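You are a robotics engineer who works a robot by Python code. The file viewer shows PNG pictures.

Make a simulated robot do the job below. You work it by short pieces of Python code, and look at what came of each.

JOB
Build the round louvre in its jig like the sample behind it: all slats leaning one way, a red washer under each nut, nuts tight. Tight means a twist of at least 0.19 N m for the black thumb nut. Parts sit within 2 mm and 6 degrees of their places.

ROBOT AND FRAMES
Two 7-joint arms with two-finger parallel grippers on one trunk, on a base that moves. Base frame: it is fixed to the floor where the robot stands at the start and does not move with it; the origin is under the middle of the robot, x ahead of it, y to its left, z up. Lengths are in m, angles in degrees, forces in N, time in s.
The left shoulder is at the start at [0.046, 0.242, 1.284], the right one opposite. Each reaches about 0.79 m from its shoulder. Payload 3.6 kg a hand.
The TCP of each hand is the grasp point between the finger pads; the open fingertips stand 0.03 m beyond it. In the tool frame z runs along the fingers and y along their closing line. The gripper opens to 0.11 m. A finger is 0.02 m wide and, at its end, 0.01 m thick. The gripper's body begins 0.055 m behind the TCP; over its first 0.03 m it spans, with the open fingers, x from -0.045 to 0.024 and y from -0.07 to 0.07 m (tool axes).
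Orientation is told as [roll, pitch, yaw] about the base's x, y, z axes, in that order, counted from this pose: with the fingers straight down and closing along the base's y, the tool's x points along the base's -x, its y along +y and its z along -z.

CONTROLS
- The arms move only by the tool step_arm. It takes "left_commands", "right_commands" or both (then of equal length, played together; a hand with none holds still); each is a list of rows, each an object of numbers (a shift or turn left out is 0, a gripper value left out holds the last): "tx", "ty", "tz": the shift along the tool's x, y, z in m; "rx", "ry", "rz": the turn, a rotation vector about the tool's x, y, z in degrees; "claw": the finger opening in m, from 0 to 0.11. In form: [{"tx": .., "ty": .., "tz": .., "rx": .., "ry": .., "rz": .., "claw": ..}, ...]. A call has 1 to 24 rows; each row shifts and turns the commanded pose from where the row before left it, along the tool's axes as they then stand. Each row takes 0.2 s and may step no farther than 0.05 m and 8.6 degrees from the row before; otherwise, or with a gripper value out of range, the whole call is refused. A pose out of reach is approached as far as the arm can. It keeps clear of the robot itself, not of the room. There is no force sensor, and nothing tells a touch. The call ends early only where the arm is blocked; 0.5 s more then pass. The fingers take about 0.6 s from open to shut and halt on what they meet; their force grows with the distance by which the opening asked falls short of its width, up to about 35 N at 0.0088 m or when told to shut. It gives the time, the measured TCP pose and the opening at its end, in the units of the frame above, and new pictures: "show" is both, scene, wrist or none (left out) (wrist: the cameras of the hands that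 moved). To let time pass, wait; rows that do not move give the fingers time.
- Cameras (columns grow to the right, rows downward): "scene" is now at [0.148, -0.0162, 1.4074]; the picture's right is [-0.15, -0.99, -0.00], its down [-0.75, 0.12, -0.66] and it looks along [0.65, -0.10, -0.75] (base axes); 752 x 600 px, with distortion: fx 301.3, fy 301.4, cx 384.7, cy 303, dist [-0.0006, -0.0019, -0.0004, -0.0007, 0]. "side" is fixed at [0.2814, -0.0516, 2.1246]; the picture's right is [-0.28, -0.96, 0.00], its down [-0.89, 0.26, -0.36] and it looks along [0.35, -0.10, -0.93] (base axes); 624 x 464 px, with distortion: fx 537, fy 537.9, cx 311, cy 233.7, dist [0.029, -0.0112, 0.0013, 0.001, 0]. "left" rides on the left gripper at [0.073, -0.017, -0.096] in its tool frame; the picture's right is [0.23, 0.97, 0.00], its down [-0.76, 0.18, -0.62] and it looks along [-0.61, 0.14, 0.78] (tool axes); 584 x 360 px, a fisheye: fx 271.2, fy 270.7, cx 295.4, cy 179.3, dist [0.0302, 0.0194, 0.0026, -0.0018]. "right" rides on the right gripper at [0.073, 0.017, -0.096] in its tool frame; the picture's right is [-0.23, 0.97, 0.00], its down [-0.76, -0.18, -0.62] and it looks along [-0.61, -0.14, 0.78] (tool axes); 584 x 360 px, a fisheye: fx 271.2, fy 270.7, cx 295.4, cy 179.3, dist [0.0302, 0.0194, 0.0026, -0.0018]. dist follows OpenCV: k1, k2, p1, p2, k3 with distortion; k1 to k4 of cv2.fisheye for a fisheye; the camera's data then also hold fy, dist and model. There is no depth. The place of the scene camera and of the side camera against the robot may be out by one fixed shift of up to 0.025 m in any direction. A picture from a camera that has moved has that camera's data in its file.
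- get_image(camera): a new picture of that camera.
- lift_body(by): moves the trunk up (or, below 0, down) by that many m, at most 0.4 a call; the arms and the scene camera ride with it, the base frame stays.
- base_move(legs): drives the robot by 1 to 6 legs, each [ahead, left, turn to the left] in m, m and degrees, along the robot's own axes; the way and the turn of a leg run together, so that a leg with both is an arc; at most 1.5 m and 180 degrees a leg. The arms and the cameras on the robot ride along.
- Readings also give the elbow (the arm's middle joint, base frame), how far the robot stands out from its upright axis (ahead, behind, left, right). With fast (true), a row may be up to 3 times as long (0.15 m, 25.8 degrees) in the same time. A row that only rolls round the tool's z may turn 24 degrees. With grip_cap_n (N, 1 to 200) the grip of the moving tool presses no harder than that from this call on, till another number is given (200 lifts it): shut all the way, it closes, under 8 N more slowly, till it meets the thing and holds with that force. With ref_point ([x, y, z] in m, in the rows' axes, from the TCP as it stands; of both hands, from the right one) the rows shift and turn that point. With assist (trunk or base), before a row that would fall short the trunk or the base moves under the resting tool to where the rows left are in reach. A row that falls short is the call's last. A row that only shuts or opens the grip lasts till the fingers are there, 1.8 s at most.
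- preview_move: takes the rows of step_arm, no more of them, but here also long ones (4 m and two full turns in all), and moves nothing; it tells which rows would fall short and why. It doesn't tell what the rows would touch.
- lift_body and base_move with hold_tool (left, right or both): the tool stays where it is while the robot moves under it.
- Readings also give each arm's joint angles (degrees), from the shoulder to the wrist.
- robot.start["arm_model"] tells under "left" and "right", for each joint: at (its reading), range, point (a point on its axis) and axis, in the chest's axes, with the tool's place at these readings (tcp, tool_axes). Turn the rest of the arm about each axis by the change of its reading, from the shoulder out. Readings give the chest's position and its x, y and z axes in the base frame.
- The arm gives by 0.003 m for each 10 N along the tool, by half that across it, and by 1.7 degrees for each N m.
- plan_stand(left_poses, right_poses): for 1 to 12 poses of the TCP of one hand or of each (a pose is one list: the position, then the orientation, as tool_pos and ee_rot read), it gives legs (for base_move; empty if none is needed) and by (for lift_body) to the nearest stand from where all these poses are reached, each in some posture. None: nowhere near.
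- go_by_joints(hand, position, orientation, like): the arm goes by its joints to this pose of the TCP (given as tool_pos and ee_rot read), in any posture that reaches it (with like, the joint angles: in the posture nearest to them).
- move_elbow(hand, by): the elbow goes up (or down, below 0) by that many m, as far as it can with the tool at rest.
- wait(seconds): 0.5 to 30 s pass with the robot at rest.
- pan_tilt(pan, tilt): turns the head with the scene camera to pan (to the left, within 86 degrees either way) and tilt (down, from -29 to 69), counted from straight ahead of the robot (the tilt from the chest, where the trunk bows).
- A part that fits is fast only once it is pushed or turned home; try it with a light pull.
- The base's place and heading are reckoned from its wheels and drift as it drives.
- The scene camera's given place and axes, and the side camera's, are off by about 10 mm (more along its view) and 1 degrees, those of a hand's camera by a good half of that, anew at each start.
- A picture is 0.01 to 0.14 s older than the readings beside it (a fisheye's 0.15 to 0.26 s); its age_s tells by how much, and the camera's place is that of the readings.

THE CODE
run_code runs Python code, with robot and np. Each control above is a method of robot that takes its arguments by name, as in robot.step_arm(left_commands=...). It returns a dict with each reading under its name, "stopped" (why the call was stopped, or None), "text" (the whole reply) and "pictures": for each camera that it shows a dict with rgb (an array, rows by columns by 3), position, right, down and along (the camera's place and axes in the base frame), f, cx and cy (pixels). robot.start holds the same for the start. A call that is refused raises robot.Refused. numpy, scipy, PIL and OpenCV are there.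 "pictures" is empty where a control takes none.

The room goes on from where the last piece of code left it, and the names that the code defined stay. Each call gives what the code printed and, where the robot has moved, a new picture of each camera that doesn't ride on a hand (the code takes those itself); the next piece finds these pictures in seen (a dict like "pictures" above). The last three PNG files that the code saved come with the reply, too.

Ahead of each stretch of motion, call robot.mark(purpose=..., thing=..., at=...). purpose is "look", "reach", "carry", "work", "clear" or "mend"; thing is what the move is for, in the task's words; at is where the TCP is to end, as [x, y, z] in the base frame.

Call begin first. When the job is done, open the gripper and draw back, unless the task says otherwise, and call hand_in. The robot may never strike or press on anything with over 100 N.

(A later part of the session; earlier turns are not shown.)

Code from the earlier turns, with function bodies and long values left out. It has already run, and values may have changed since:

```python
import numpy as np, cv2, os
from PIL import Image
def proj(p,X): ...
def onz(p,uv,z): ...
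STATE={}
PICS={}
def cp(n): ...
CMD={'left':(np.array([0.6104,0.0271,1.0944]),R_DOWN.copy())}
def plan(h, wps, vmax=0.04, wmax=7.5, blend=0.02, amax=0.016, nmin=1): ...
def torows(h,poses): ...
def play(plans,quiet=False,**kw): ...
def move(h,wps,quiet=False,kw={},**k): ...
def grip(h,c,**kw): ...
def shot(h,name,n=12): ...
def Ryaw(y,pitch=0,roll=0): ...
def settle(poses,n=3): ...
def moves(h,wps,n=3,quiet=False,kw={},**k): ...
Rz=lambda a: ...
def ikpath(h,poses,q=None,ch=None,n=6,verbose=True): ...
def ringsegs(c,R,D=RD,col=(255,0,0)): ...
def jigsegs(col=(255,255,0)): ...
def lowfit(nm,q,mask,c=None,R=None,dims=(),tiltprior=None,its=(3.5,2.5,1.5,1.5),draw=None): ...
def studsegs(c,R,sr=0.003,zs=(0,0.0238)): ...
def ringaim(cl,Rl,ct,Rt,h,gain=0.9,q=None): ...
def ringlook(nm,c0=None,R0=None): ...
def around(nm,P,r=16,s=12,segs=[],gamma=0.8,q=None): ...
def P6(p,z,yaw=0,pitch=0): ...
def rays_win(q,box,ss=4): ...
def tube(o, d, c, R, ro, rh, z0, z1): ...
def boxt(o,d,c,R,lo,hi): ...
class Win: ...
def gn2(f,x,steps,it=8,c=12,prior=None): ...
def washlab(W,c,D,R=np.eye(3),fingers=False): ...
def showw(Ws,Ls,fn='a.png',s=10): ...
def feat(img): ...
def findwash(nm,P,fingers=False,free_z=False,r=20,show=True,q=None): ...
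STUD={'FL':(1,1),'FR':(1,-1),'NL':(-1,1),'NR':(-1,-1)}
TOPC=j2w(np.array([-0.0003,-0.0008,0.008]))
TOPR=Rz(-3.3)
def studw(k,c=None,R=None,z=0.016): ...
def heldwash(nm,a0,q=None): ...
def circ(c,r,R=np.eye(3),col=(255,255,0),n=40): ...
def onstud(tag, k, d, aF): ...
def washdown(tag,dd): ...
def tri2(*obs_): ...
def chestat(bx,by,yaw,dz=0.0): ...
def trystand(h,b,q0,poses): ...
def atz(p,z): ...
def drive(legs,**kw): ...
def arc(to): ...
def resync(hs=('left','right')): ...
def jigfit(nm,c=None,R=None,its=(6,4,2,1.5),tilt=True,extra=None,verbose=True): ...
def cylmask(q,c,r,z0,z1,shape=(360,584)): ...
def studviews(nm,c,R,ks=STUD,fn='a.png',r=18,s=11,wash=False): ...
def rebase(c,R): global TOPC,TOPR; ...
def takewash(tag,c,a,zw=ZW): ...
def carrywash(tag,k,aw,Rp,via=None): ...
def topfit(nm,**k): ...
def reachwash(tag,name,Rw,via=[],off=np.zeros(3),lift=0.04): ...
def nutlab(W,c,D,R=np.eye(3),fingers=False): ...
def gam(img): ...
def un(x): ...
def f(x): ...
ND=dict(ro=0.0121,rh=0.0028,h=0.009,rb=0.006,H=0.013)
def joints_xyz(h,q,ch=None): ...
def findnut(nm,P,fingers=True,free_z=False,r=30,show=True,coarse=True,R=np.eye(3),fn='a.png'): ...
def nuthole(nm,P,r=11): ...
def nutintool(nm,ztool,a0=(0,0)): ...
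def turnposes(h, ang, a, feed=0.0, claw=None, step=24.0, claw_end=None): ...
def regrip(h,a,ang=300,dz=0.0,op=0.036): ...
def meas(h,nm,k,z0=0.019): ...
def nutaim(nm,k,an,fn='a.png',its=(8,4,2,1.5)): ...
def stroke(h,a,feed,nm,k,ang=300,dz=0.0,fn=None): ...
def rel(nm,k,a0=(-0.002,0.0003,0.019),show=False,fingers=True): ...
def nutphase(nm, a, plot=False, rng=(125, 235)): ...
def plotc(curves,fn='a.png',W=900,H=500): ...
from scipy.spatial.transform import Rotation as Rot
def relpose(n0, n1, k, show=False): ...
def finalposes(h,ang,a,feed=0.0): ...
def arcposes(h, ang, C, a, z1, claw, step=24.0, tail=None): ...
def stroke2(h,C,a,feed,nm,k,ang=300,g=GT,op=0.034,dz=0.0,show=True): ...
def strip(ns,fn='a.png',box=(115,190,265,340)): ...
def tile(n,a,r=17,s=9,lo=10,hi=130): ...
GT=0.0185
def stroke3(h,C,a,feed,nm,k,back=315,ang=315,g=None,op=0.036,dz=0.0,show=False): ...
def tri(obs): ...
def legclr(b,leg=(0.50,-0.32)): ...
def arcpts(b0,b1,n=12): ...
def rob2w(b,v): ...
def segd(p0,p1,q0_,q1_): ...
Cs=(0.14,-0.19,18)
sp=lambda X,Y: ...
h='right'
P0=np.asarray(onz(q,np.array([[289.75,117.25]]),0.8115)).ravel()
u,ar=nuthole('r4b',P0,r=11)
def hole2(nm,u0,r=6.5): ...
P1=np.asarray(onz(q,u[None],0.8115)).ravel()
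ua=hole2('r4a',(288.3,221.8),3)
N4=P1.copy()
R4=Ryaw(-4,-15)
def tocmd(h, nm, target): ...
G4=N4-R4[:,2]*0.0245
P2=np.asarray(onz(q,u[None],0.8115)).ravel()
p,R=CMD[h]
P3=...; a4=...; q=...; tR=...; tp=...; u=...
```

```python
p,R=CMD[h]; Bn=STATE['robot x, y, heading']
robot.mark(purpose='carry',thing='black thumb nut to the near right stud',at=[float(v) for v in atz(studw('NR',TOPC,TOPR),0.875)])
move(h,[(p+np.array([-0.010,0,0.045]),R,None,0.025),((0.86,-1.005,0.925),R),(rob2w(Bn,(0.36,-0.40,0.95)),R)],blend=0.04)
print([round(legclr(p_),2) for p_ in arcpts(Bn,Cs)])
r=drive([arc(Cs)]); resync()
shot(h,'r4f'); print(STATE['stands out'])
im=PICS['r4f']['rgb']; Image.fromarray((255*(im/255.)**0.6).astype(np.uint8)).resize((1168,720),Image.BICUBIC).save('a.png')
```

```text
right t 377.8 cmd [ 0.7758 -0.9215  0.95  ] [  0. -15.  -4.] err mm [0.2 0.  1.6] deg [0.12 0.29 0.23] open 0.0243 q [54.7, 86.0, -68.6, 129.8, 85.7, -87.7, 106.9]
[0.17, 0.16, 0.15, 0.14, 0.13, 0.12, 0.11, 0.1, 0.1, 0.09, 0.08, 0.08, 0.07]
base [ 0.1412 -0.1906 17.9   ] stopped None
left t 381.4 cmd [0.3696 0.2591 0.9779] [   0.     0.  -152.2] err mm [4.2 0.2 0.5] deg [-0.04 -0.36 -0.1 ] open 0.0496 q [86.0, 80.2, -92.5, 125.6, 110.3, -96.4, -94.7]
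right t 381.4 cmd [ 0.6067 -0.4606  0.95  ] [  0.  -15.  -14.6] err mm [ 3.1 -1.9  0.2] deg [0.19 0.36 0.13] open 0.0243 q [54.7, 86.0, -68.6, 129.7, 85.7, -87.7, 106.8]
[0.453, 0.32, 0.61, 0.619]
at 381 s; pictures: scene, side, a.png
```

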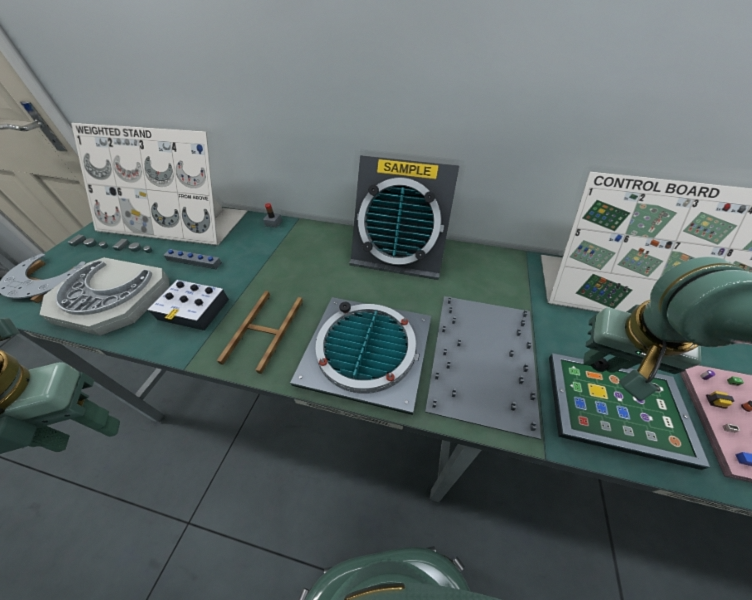

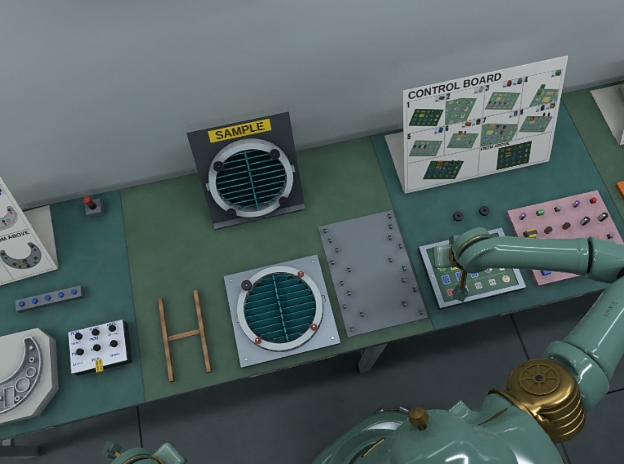

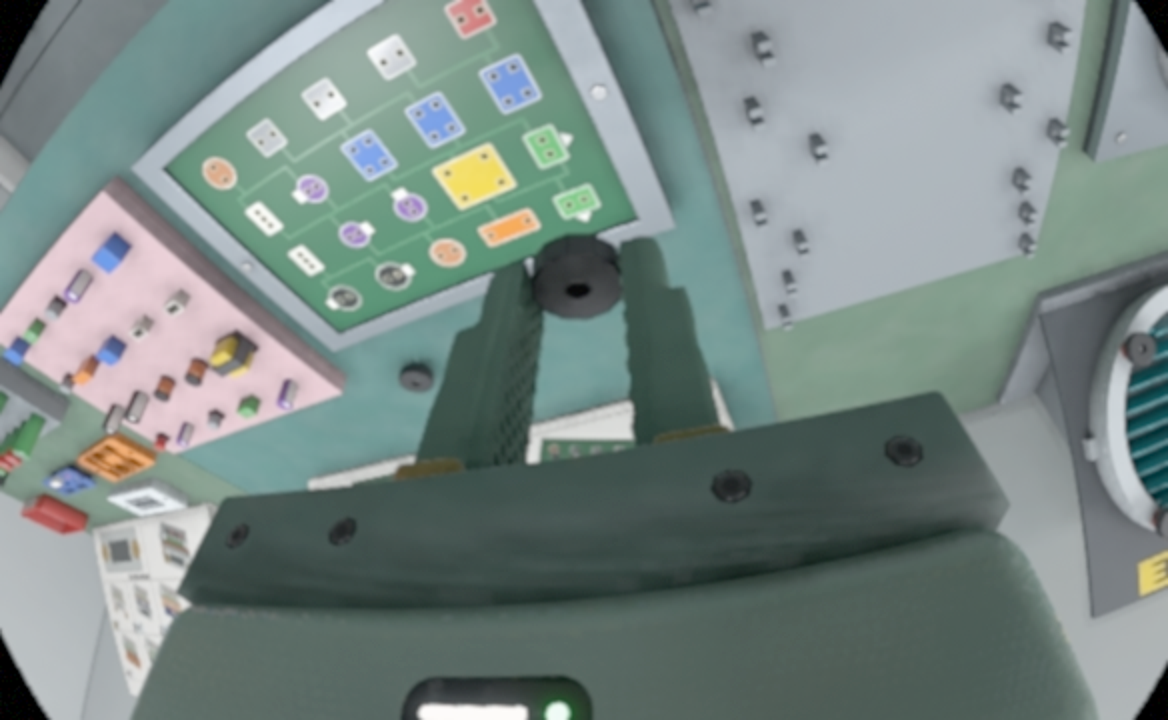

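```python
def nutpose(nm,a0,t0=(0,0),fn=None,zprior=0.3):
    # nut top centre in the tool frame and its tilt about the tool's x and y
    q=cp(nm); tp,tR=q['T']; W=Win(nm,q,tp+tR@(np.array(a0)+[0,0,0.004]),r=32,ss=3); W.img=gam(W.img)
    def PR_(x):
        return tp+tR@(x[:3]*1e-3), tR@Rot.from_rotvec(np.radians([x[3],x[4],0])).as_matrix()@np.diag([1,-1,-1.])
    f=lambda x: W.res(nutlab(W,PR_(x)[0],ND,R=PR_(x)[1],fingers=True),grad=(0,1,2))
    x,rms=gn2(f,np.r_[np.array(a0)*1e3,t0],[.15,.15,.4,1,1],prior=[9,9,zprior,3,9],c=12)
    c,Rn=PR_(x); print(nm,'nut in tool',np.round(x,2),'rms',round(rms,1),'up',np.round(Rn[:,2],3))
    if fn: Image.fromarray(around(nm,c-Rn[:,2]*0.003,r=32,s=12,segs=[circ(c,ND['ro'],Rn),circ(c,ND['rh'],Rn),circ(c-Rn[:,2]*ND['h'],ND['ro'],Rn,col=(255,0,255))],gamma=0.45)).save(fn)
    return x
tR=cp('r4e')['T'][1]; print('level nut axis in tool',tR.T@np.array([0,0,-1]))
x=nutpose('r4f',a4,(0,15),'a.png'); x=nutpose('r4f',a4,(0,8))
sN=studw('NR',TOPC,TOPR); p0,R0=CMD[h]
wp=[(p0+(atz(sN,0.93)-p0)*f,Ryaw(-14.6+f*290,-15)) for f in (0.25,0.5,0.75,1.0)]
ikpath(h,wp+[(atz(sN,0.875),Ryaw(275,-15)),(atz(sN,0.875),Ryaw(275))]);
```

```text
level nut axis in tool [ 0.2525 -0.0015  0.9676]
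r4f nut in tool [ 0.53 -0.66 24.81 -4.01 15.64] rms 15.3 up [-0.    -0.074  0.997]
r4f nut in tool [ 0.57 -0.63 24.72 -3.96 15.76] rms 15.3 up [ 0.002 -0.073  0.997]
right [ 0.597 -0.377  0.945] [ 55.  79. -68. 128.  92. -77.  32.] margin 13 err 0.02
right [ 0.583 -0.292  0.94 ] [ 62.  59. -70. 116. 113. -97. -29.] margin 17 err 0.01
right [ 0.57  -0.207  0.935] [  69.   34.  -76.  103.  125. -125.  -74.] margin 30 err 0.0
right [ 0.557 -0.122  0.93 ] [  67.   13.  -76.   95.  122. -148. -121.] margin 16 err 0.01
right [ 0.557 -0.122  0.875] [  56.   11.  -71.   90.  107. -147. -129.] margin 16 err 0.0
right [ 0.557 -0.122  0.875] [  45.   15.  -58.   99.   92. -135. -145.] margin 19 err 0.0
at 381 s; pictures: a.png
```

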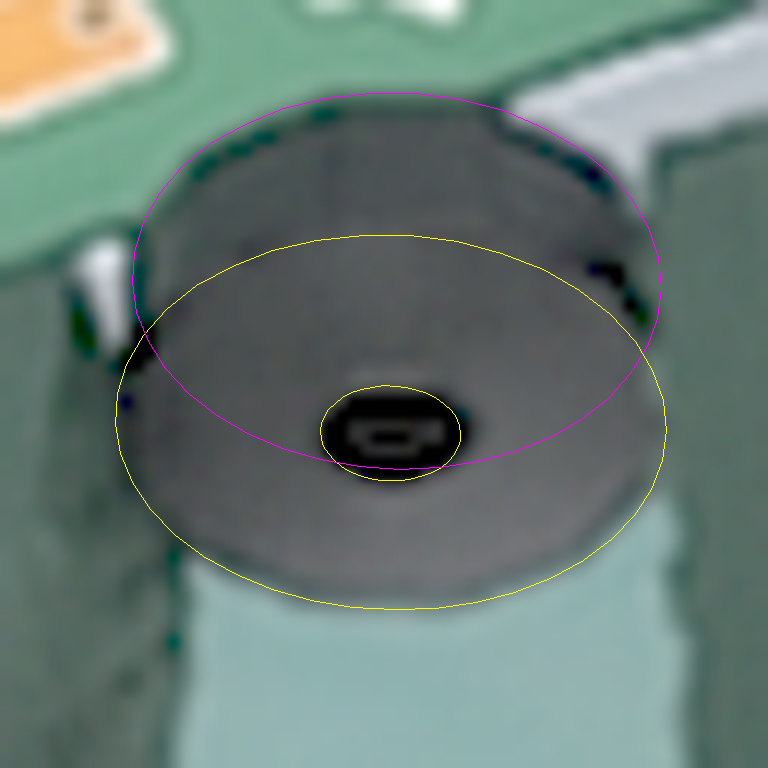

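```python
a4=np.array([0.0003,-0.0007,0.025]); Rp=Ryaw(278,-15)
Ph=sN+[0,0,0.013+0.011]-Rp@a4
wp=[(p0+(atz(Ph,0.925)-p0)*f,Ryaw(-14.6+f*292.6,-15)) for f in (0.25,0.5,0.75,1.0)]+[(Ph,Rp,None,0.02)]
ps=plan(h,wp,vmax=0.035,wmax=20,blend=0.02); print(len(ps))
pv=robot.preview_move(right_commands=torows(h,ps[:24])); print(pv['text'][:600])
```

```text
18
every row is in reach
at 381 s; pictures: scene, side
```

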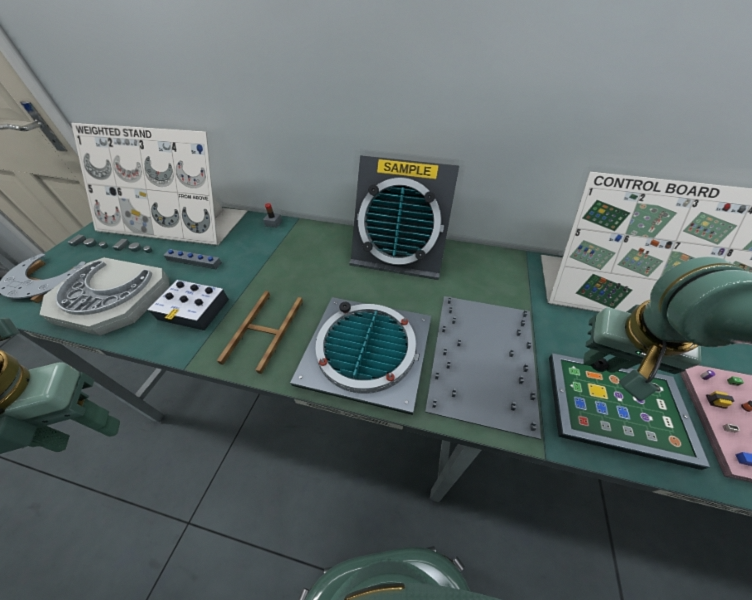

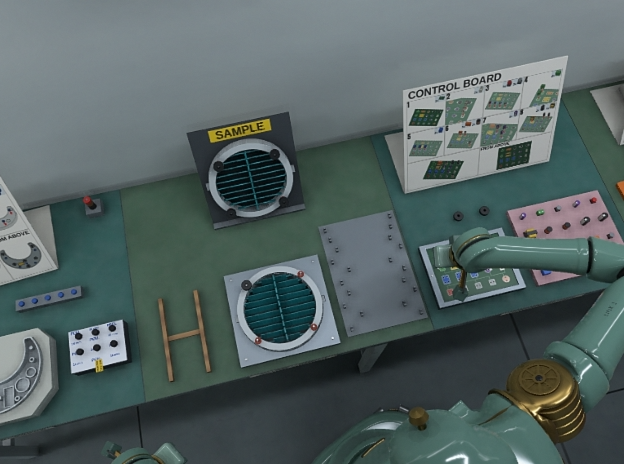

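```python
play({h:settle(ps,4)},fast=True)
shot(h,'r4g')
im=PICS['r4g']['rgb']; Image.fromarray((255*(im/255.)**0.6).astype(np.uint8)).resize((1168,720),Image.BICUBIC).save('b.png')
x=nutpose('r4g',a4,(0,15),'c.png')
d,ct,Rt=nutaim('r4g','NR',x[:3]*1e-3,its=(12,8,4,2,1.5))
```

```text
right t 385.8 cmd [ 0.5566 -0.1157  0.8933] [  0. -15. -82.] err mm [-0.4  1.9  1.2] deg [ 0.09  0.11 -0.33] open 0.0242 q [64.6, 11.7, -79.2, 90.9, 111.3, -139.1, -131.5]
r4g nut in tool [ 0.83 -0.43 24.62 -0.62 12.42] rms 10.1 up [-0.015  0.042  0.999]
few ridges 9
n [26] holes [[0, 0, 0, 0]] med 0.452 c [ 0.6277 -0.0553  0.8295] rpy [ 0.    0.   -2.91] {}
stud tip - nut top [ -2.48  -1.56 -24.76]
at 386 s; pictures: scene, side, b.png, c.png, a.png
```

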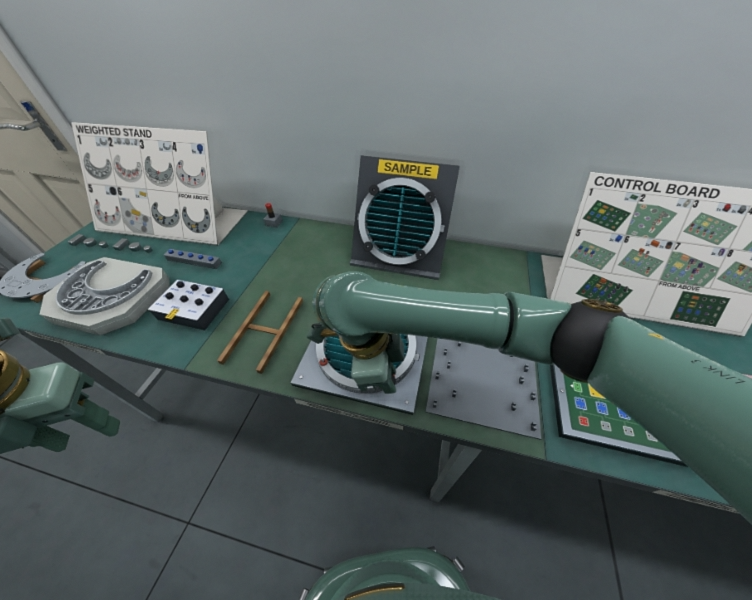

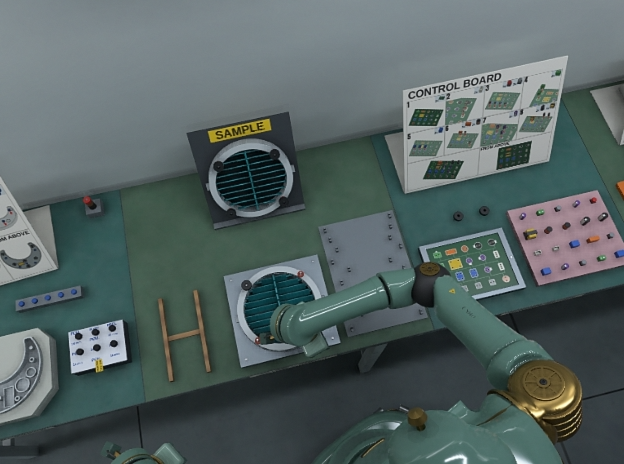

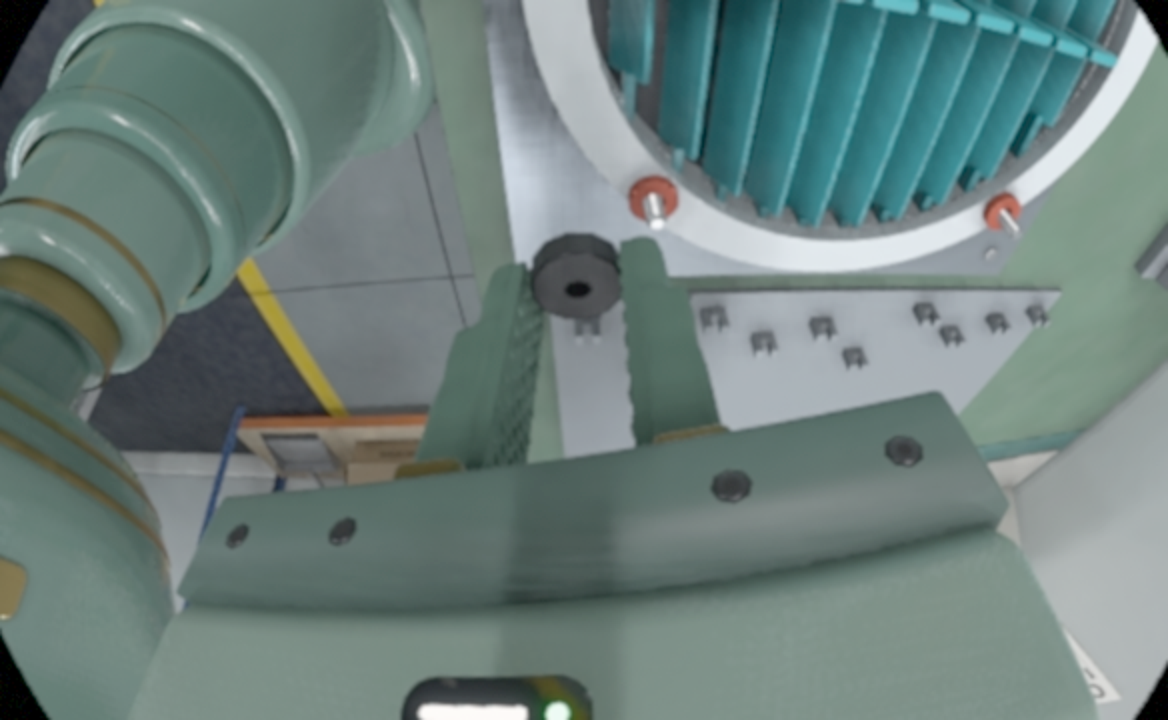

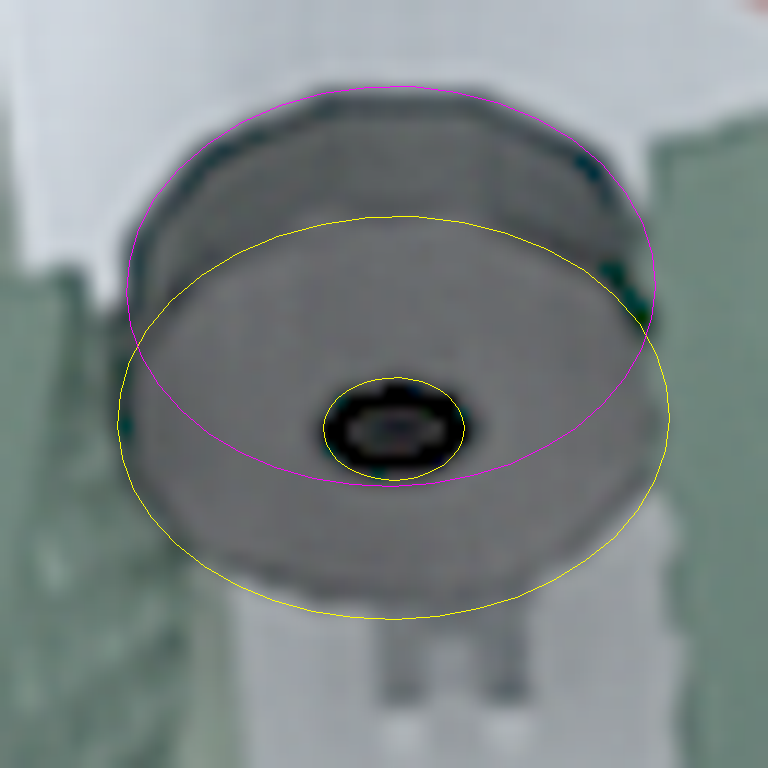

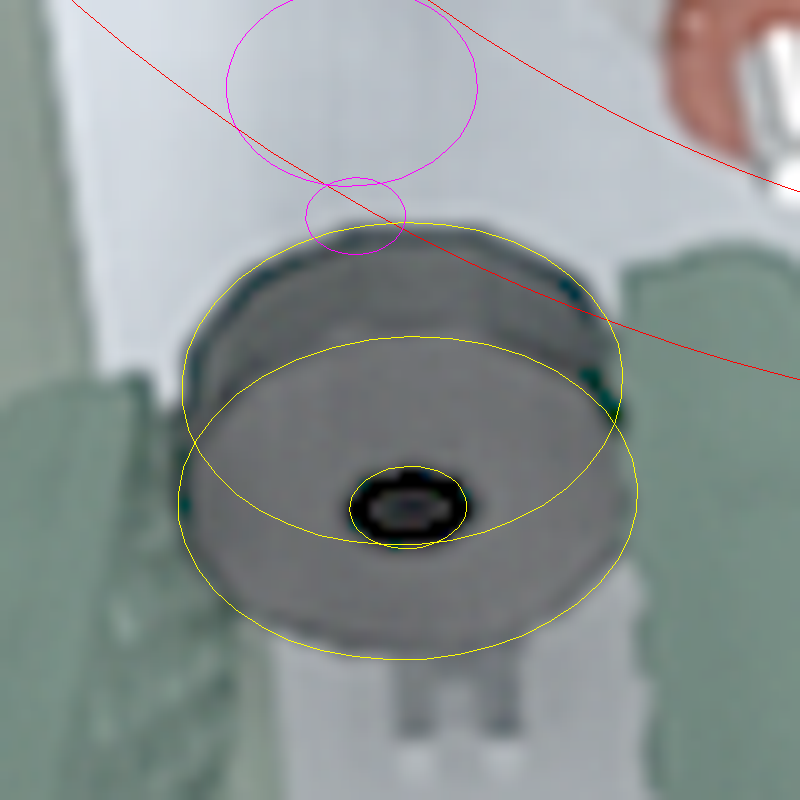

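```python
q=cp('r4g'); Pw=np.asarray(onz(q,np.array([[654/2,199/2],[1001/2,213/2]]),TOPC[2]+0.003)); print(Pw)
v=Pw[1]-Pw[0]; v0=studw('FR',TOPC,TOPR)-studw('NR',TOPC,TOPR); dy=np.degrees(np.arctan2(v[1],v[0])-np.arctan2(v0[1],v0[0])); print(dy,np.linalg.norm(v))
Rg=Rz(dy)@TOPR; cg=TOPC+(Pw[0]-studw('NR',TOPC,Rg))*[1,1,0]
tp,tR=q['T']; cn=tp+tR@a4
ct,Rt=jigfit('r4g',c=cg,R=Rg,its=(6,4,2,1.5),extra=cylmask(q,cn,0.0145,-0.014,0.001)); print(ct-TOPC)
rebase(ct,Rt); print(TOPC)
d,ct,Rt=nutaim('r4g','NR',a4,its=(4,2,1.5))
segs=ringsegs(ct,Rt)[:2]
for kk in STUD: segs+=[circ(studw(kk,ct,Rt,0.0042),0.008,col=(255,0,255)),circ(studw(kk,ct,Rt,0.015),0.003,col=(0,255,0))]
Image.fromarray(np.hstack([around('r4g',studw(k,ct,Rt,0.008),r=20,s=18,segs=segs,gamma=0.6) for k in ('NR','FR')])).save('a.png')
```

```text
[[ 0.5832 -0.121   0.8321]
 [ 0.7219 -0.1331  0.8321]]
-2.0942053042155804 0.1392896932670207
n [137] holes [[0, 0, 0, 0]] med 0.08 c [ 0.658  -0.0567  0.8295] rpy [ 0.    0.   -5.32] {}
[ 0.0286 -0.0005  0.0004]
[ 0.658  -0.0567  0.8291]
n [137] holes [[0, 0, 0, 0]] med 0.08 c [ 0.658  -0.0567  0.8295] rpy [ 0.    0.   -5.32] {}
stud tip - nut top [ 25.28   0.79 -24.56]
at 386 s; pictures: a.png
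```

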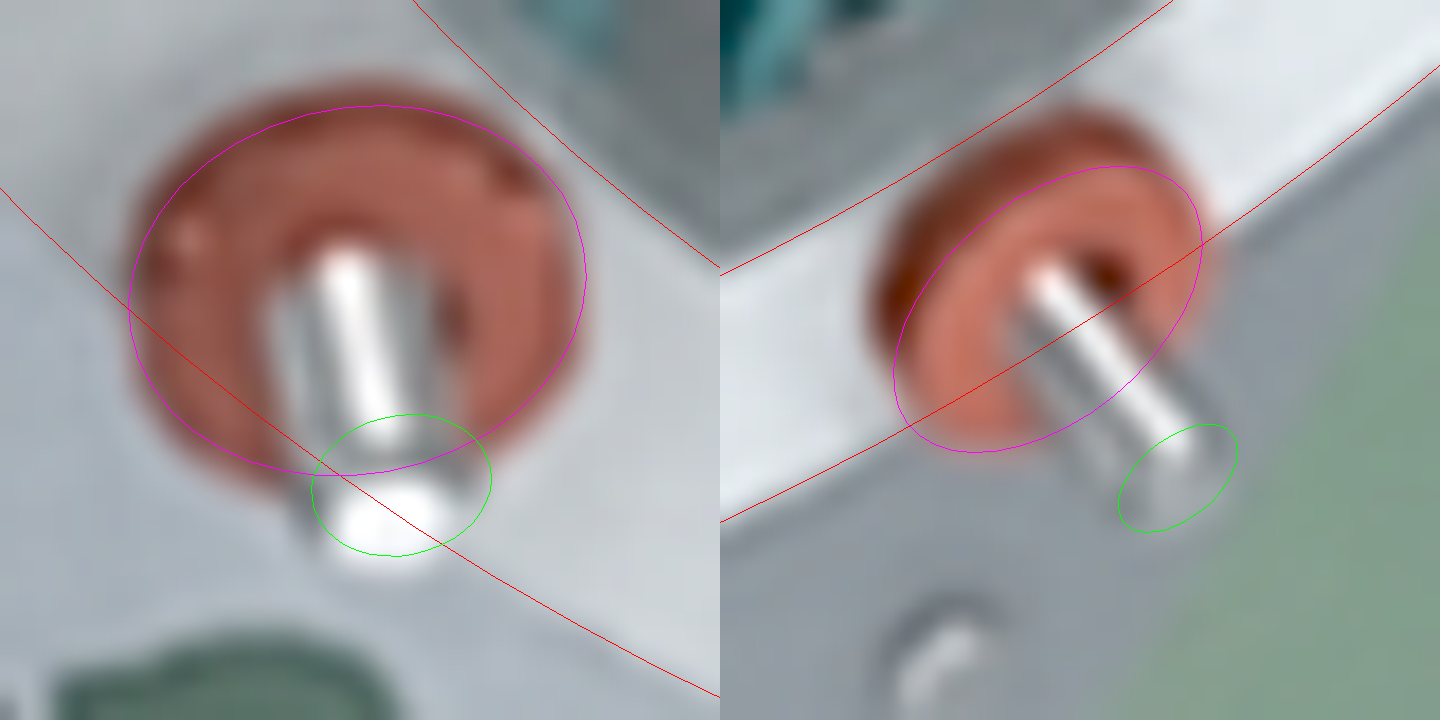

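```python
SOFF=np.array([-0.0002,-0.0007,0]); a4=np.array([0.0003,-0.0005,0.025])
robot.mark(purpose='carry',thing='black thumb nut to the near right stud',at=[float(v) for v in atz(studw('NR',TOPC,TOPR),0.876)])
p,R=CMD[h]; d1=d+SOFF+[0,-0.0002,0]
moves(h,[(p+[d1[0]*0.8,d1[1],-0.002],R),(p+[d1[0],d1[1],d1[2]+0.0157],R,None,0.008)],n=4,blend=0.008)
shot(h,'r4h'); x=nutpose('r4h',a4,(0,15))
d,ct,Rt=nutaim('r4h','NR',a4,its=(4,2,1.5)); print(np.round((d+SOFF)*1000,2))
```

```text
right t 387.3 cmd [ 0.5816 -0.1158  0.8844] [  0. -15. -82.] err mm [-0.8  0.9  0.3] deg [ 0.04  0.4  -0.  ] open 0.0242 q [63.1, 11.1, -76.2, 85.2, 107.0, -138.0, -139.0]
r4h nut in tool [ 1.24 -0.27 23.87 -1.13 14.77] rms 14.3 up [-0.014  0.002  1.   ]
n [127] holes [[0, 0, 0, 0]] med 0.091 c [ 0.6571 -0.0566  0.8291] rpy [ 0.    0.   -5.25] {}
stud tip - nut top [ -0.13   1.07 -15.86]
[ -0.33   0.37 -15.86]
at 387 s; pictures: scene, side, a.png
```

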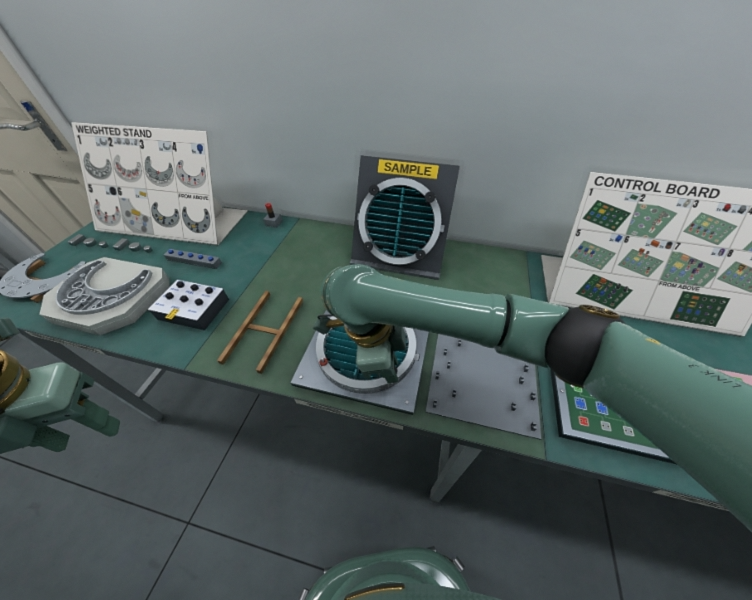

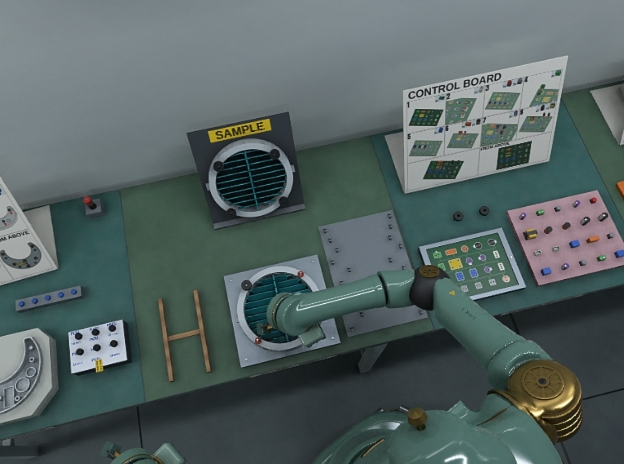

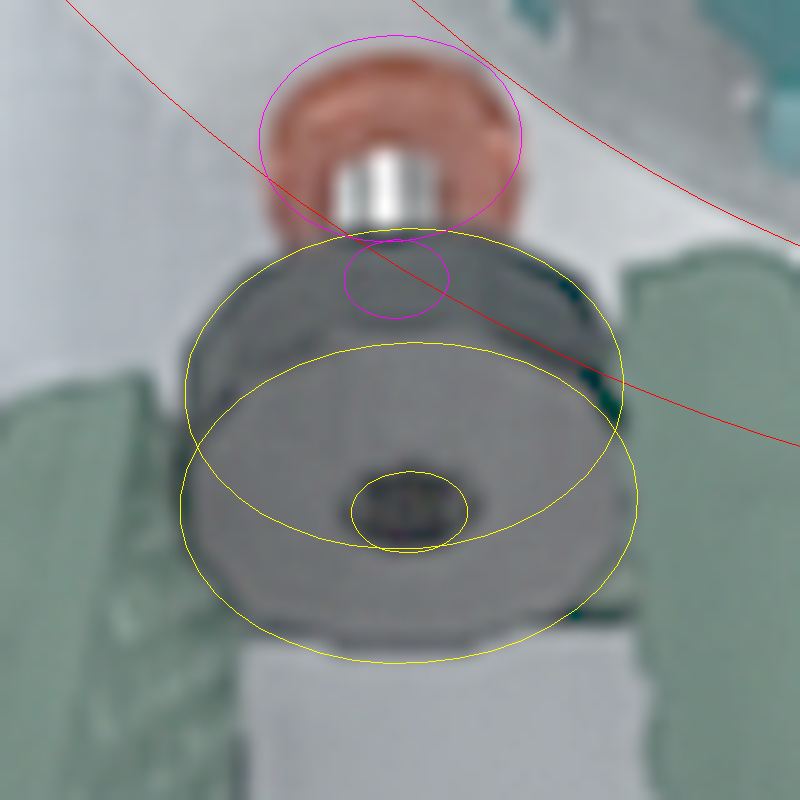

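```python
p,R=CMD[h]
moves(h,[(p+[-0.0003,-0.0001,-0.0095],R,None,0.003)],n=3)
shot(h,'r4i'); x=nutpose('r4i',a4,(0,15))
d,ct,Rt=nutaim('r4i','NR',a4,its=(4,2,1.5)); print(np.round((d+SOFF)*1000,2), hole2('r4i',(289,144.5),8.5), hole2('r4h',(289,144.5),8.5))
```

```text
right t 388.8 cmd [ 0.5813 -0.1159  0.8749] [  0. -15. -82.] err mm [-1.1  2.1  1.8] deg [-0.01  0.1  -0.03] open 0.0242 q [61.9, 10.7, -75.8, 84.4, 104.7, -137.0, -140.3]
r4i nut in tool [ 1.83 -0.17 22.25  2.91  6.49] rms 15.3 up [0.031 0.154 0.988]
n [115] holes [[0, 0, 0, 0]] med 0.057 c [ 0.6565 -0.0563  0.8297] rpy [ 0.    0.   -5.23] {}
stud tip - nut top [ 0.61  1.07 -7.07]
[ 0.41  0.37 -7.07] [288.1813 144.3803] [288.1918 144.3422]
at 389 s; pictures: scene, side, a.png
```

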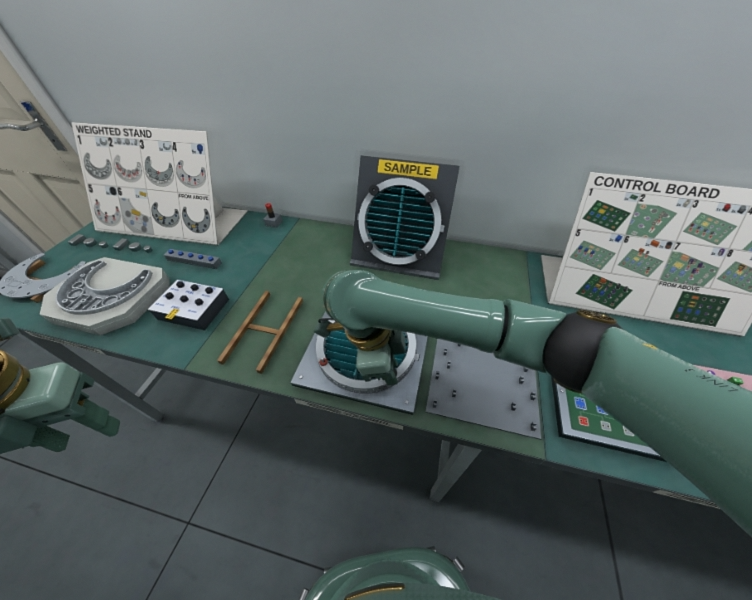

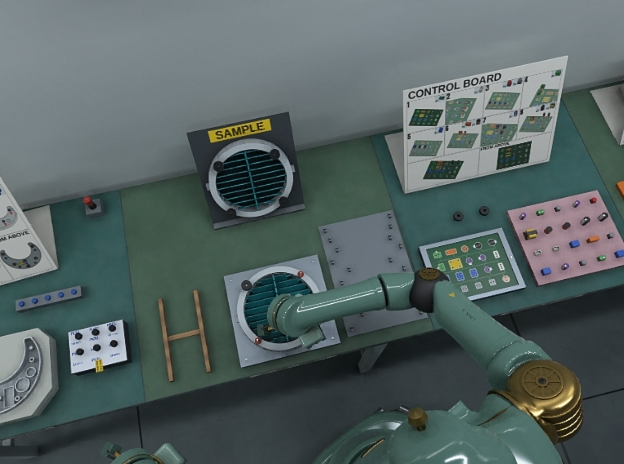

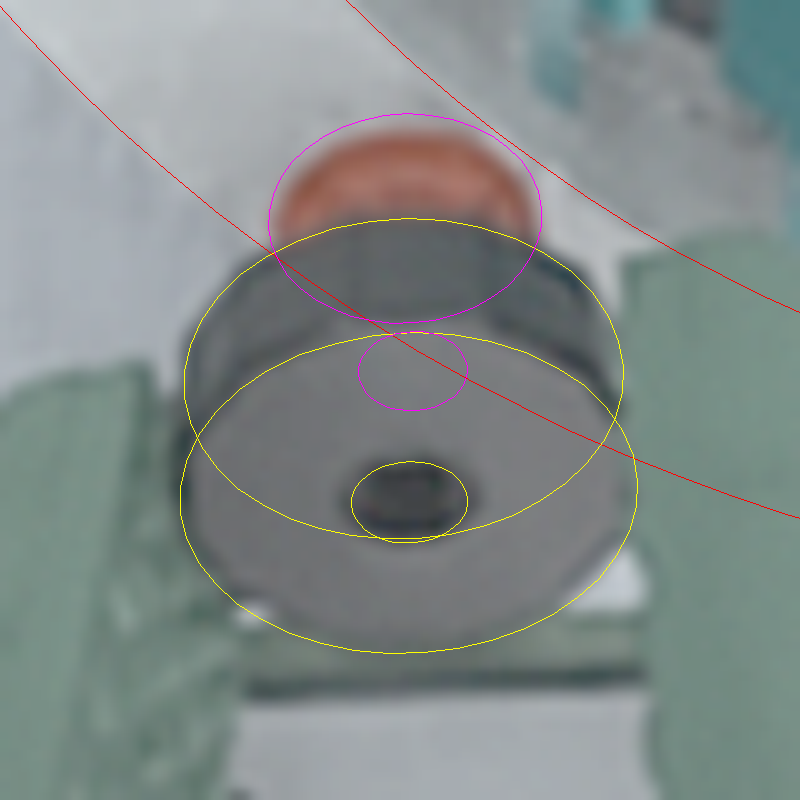

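```python
cn=studw('NR',ct,Rt)+SOFF+[0,0,0.0071]; print(cn)
aR=np.array([0.0,-0.0005,0.0215]); Rv=Ryaw(278)
Pv=tocmd(h,'r4h',cn-Rv@aR); print(Pv)
robot.mark(purpose='work',thing='black thumb nut on the near right stud',at=[float(v) for v in Pv])
grip(h,0.036)
p,R=CMD[h]; c0=p+R@a4; c1=Pv+Rv@a4; ps=[]
for f in (0.15,0.5,0.85,1.0):
    Rf=Ryaw(278,-15*(1-f)); ps.append((c0+(c1-c0)*f-Rf@a4,Rf,0.036))
play({h:settle(ps,3)})
shot(h,'r4j'); a2,d,c_=rel('r4j','NR',a0=aR,show=True); print('phase',np.round(nutphase('r4j',a2)[:3],2))
print(STATE["right joints allow a turn about the tool's z of"])
```

```text
[ 0.581  -0.1197  0.8528]
[ 0.5814 -0.1212  0.8736]
right t 389.6 cmd [ 0.5813 -0.1159  0.8749] [  0. -15. -82.] err mm [-1.1  1.2  0.6] deg [-0.13  0.18  0.05] open 0.0363 q [61.8, 10.7, -75.9, 84.3, 104.5, -136.9, -140.4]
right t 391.1 cmd [ 0.5814 -0.1212  0.8736] [  0.   0. -82.] err mm [-0.7  1.1  1.2] deg [0.1  0.01 0.2 ] open 0.0363 q [53.6, 18.3, -65.4, 94.6, 93.4, -123.6, -153.4]
r4j nut in tool [ 1.46  0.39 21.83] world [ 0.5816 -0.1189  0.8538] | tip-top [ 0.59 -0.41 -8.42] | ang 58.74 slat yaw in tool -76.67 | rms 8.9 
phase [2.69 0.17 0.05]
[320.0, -20.0]
at 391 s; pictures: scene, side, b.png
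```

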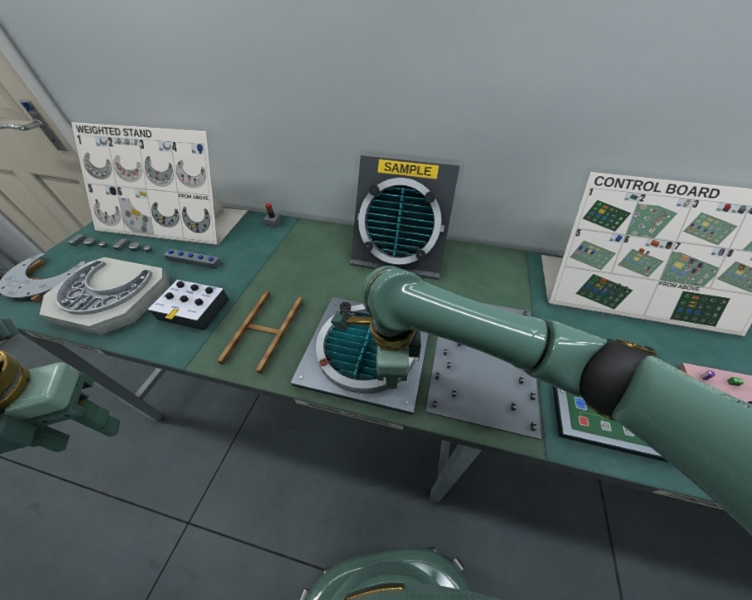

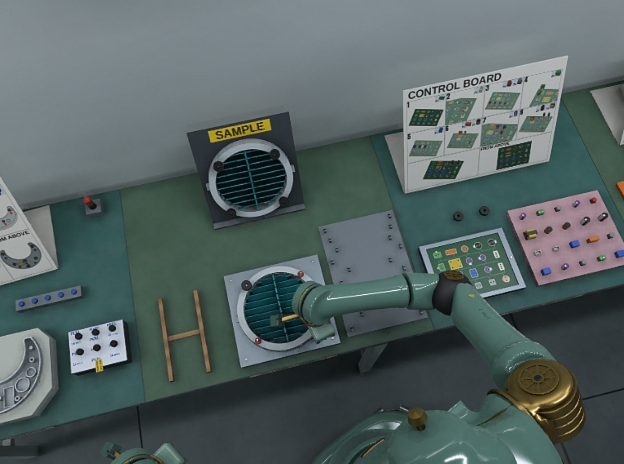

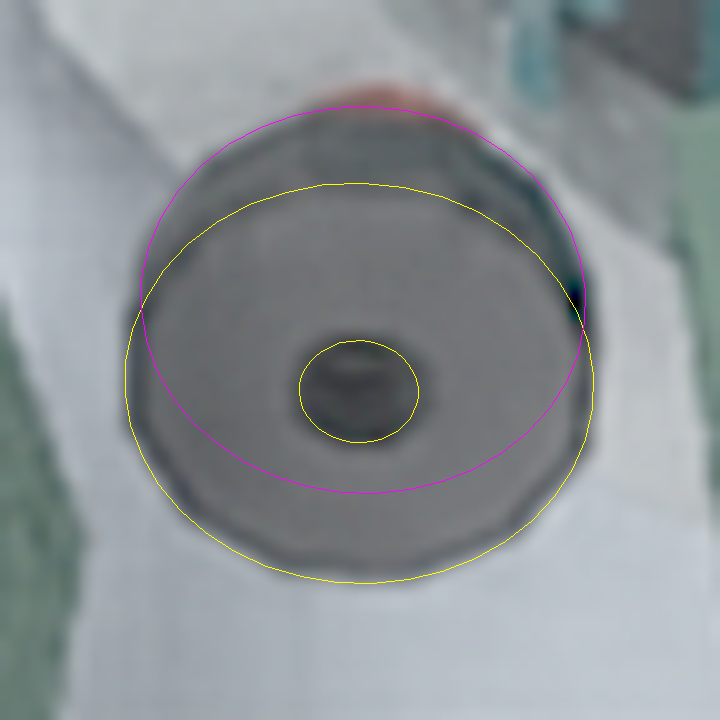

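```python
p,R=CMD[h]; R1=Rz(5)@R
play({h:[(p+R@np.array([0.0006,0.0007,0.0011]),R1,GT)]},quiet=True); grip(h,GT)
shot(h,'r4ks'); a2,d,c_=rel('r4ks','NR',a0=aR); print('phase',np.round(nutphase('r4ks',a2)[:3],2))
aT=np.array([0.0,-0.0004,0.022]); p,R=CMD[h]; CNR=(p+R@aT)[:2]; print(CNR)
ps=arcposes(h,315,CNR,aT,p[2]-0.0014,GT)
play({h:ps+[ps[-1]]*3},fast=True)
shot(h,'r4k'); a2,d,c_=rel('r4k','NR',a0=aR,show=True); print('phase',np.round(nutphase('r4k',a2)[:3],2))
im=PICS['r4k']['rgb']; Image.fromarray((255*(im/255.)**0.6).astype(np.uint8)).resize((1168,720),Image.BICUBIC).save('a.png')
```

```text
right t 392.1 cmd [ 0.582  -0.1205  0.8725] [  0.   0. -77.] err mm [-0.5  0.8  2.4] deg [-0.02  0.1  -0.2 ] open 0.0245 q [53.7, 18.1, -65.4, 94.2, 93.3, -123.5, -158.3]
r4ks nut in tool [ 0.81 -0.2  21.59] world [ 0.5807 -0.1188  0.8532] | tip-top [ 0.6  -0.38 -8.38] | ang 63.3 slat yaw in tool -72.1 | rms 9.1 
phase [3.76 0.2  0.14]
[ 0.5816 -0.1206]
right t 395.8 cmd [ 0.5818 -0.1203  0.8711] [  0.   0. -32.] err mm [-0.   0.9  2. ] deg [0.02 0.22 0.  ] open 0.0237 q [59.3, 20.1, -73.2, 94.0, 94.6, -115.6, 155.8]
r4k nut in tool [ 0.15  0.2  20.16] world [ 0.5816 -0.1188  0.8528] | tip-top [ 1.64 -0.85 -8.44] | ang 108.66 slat yaw in tool -27.36 | rms 10.0 
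phase [-6.95  0.14  0.1 ]
at 396 s; pictures: scene, side, b.png, a.png
```

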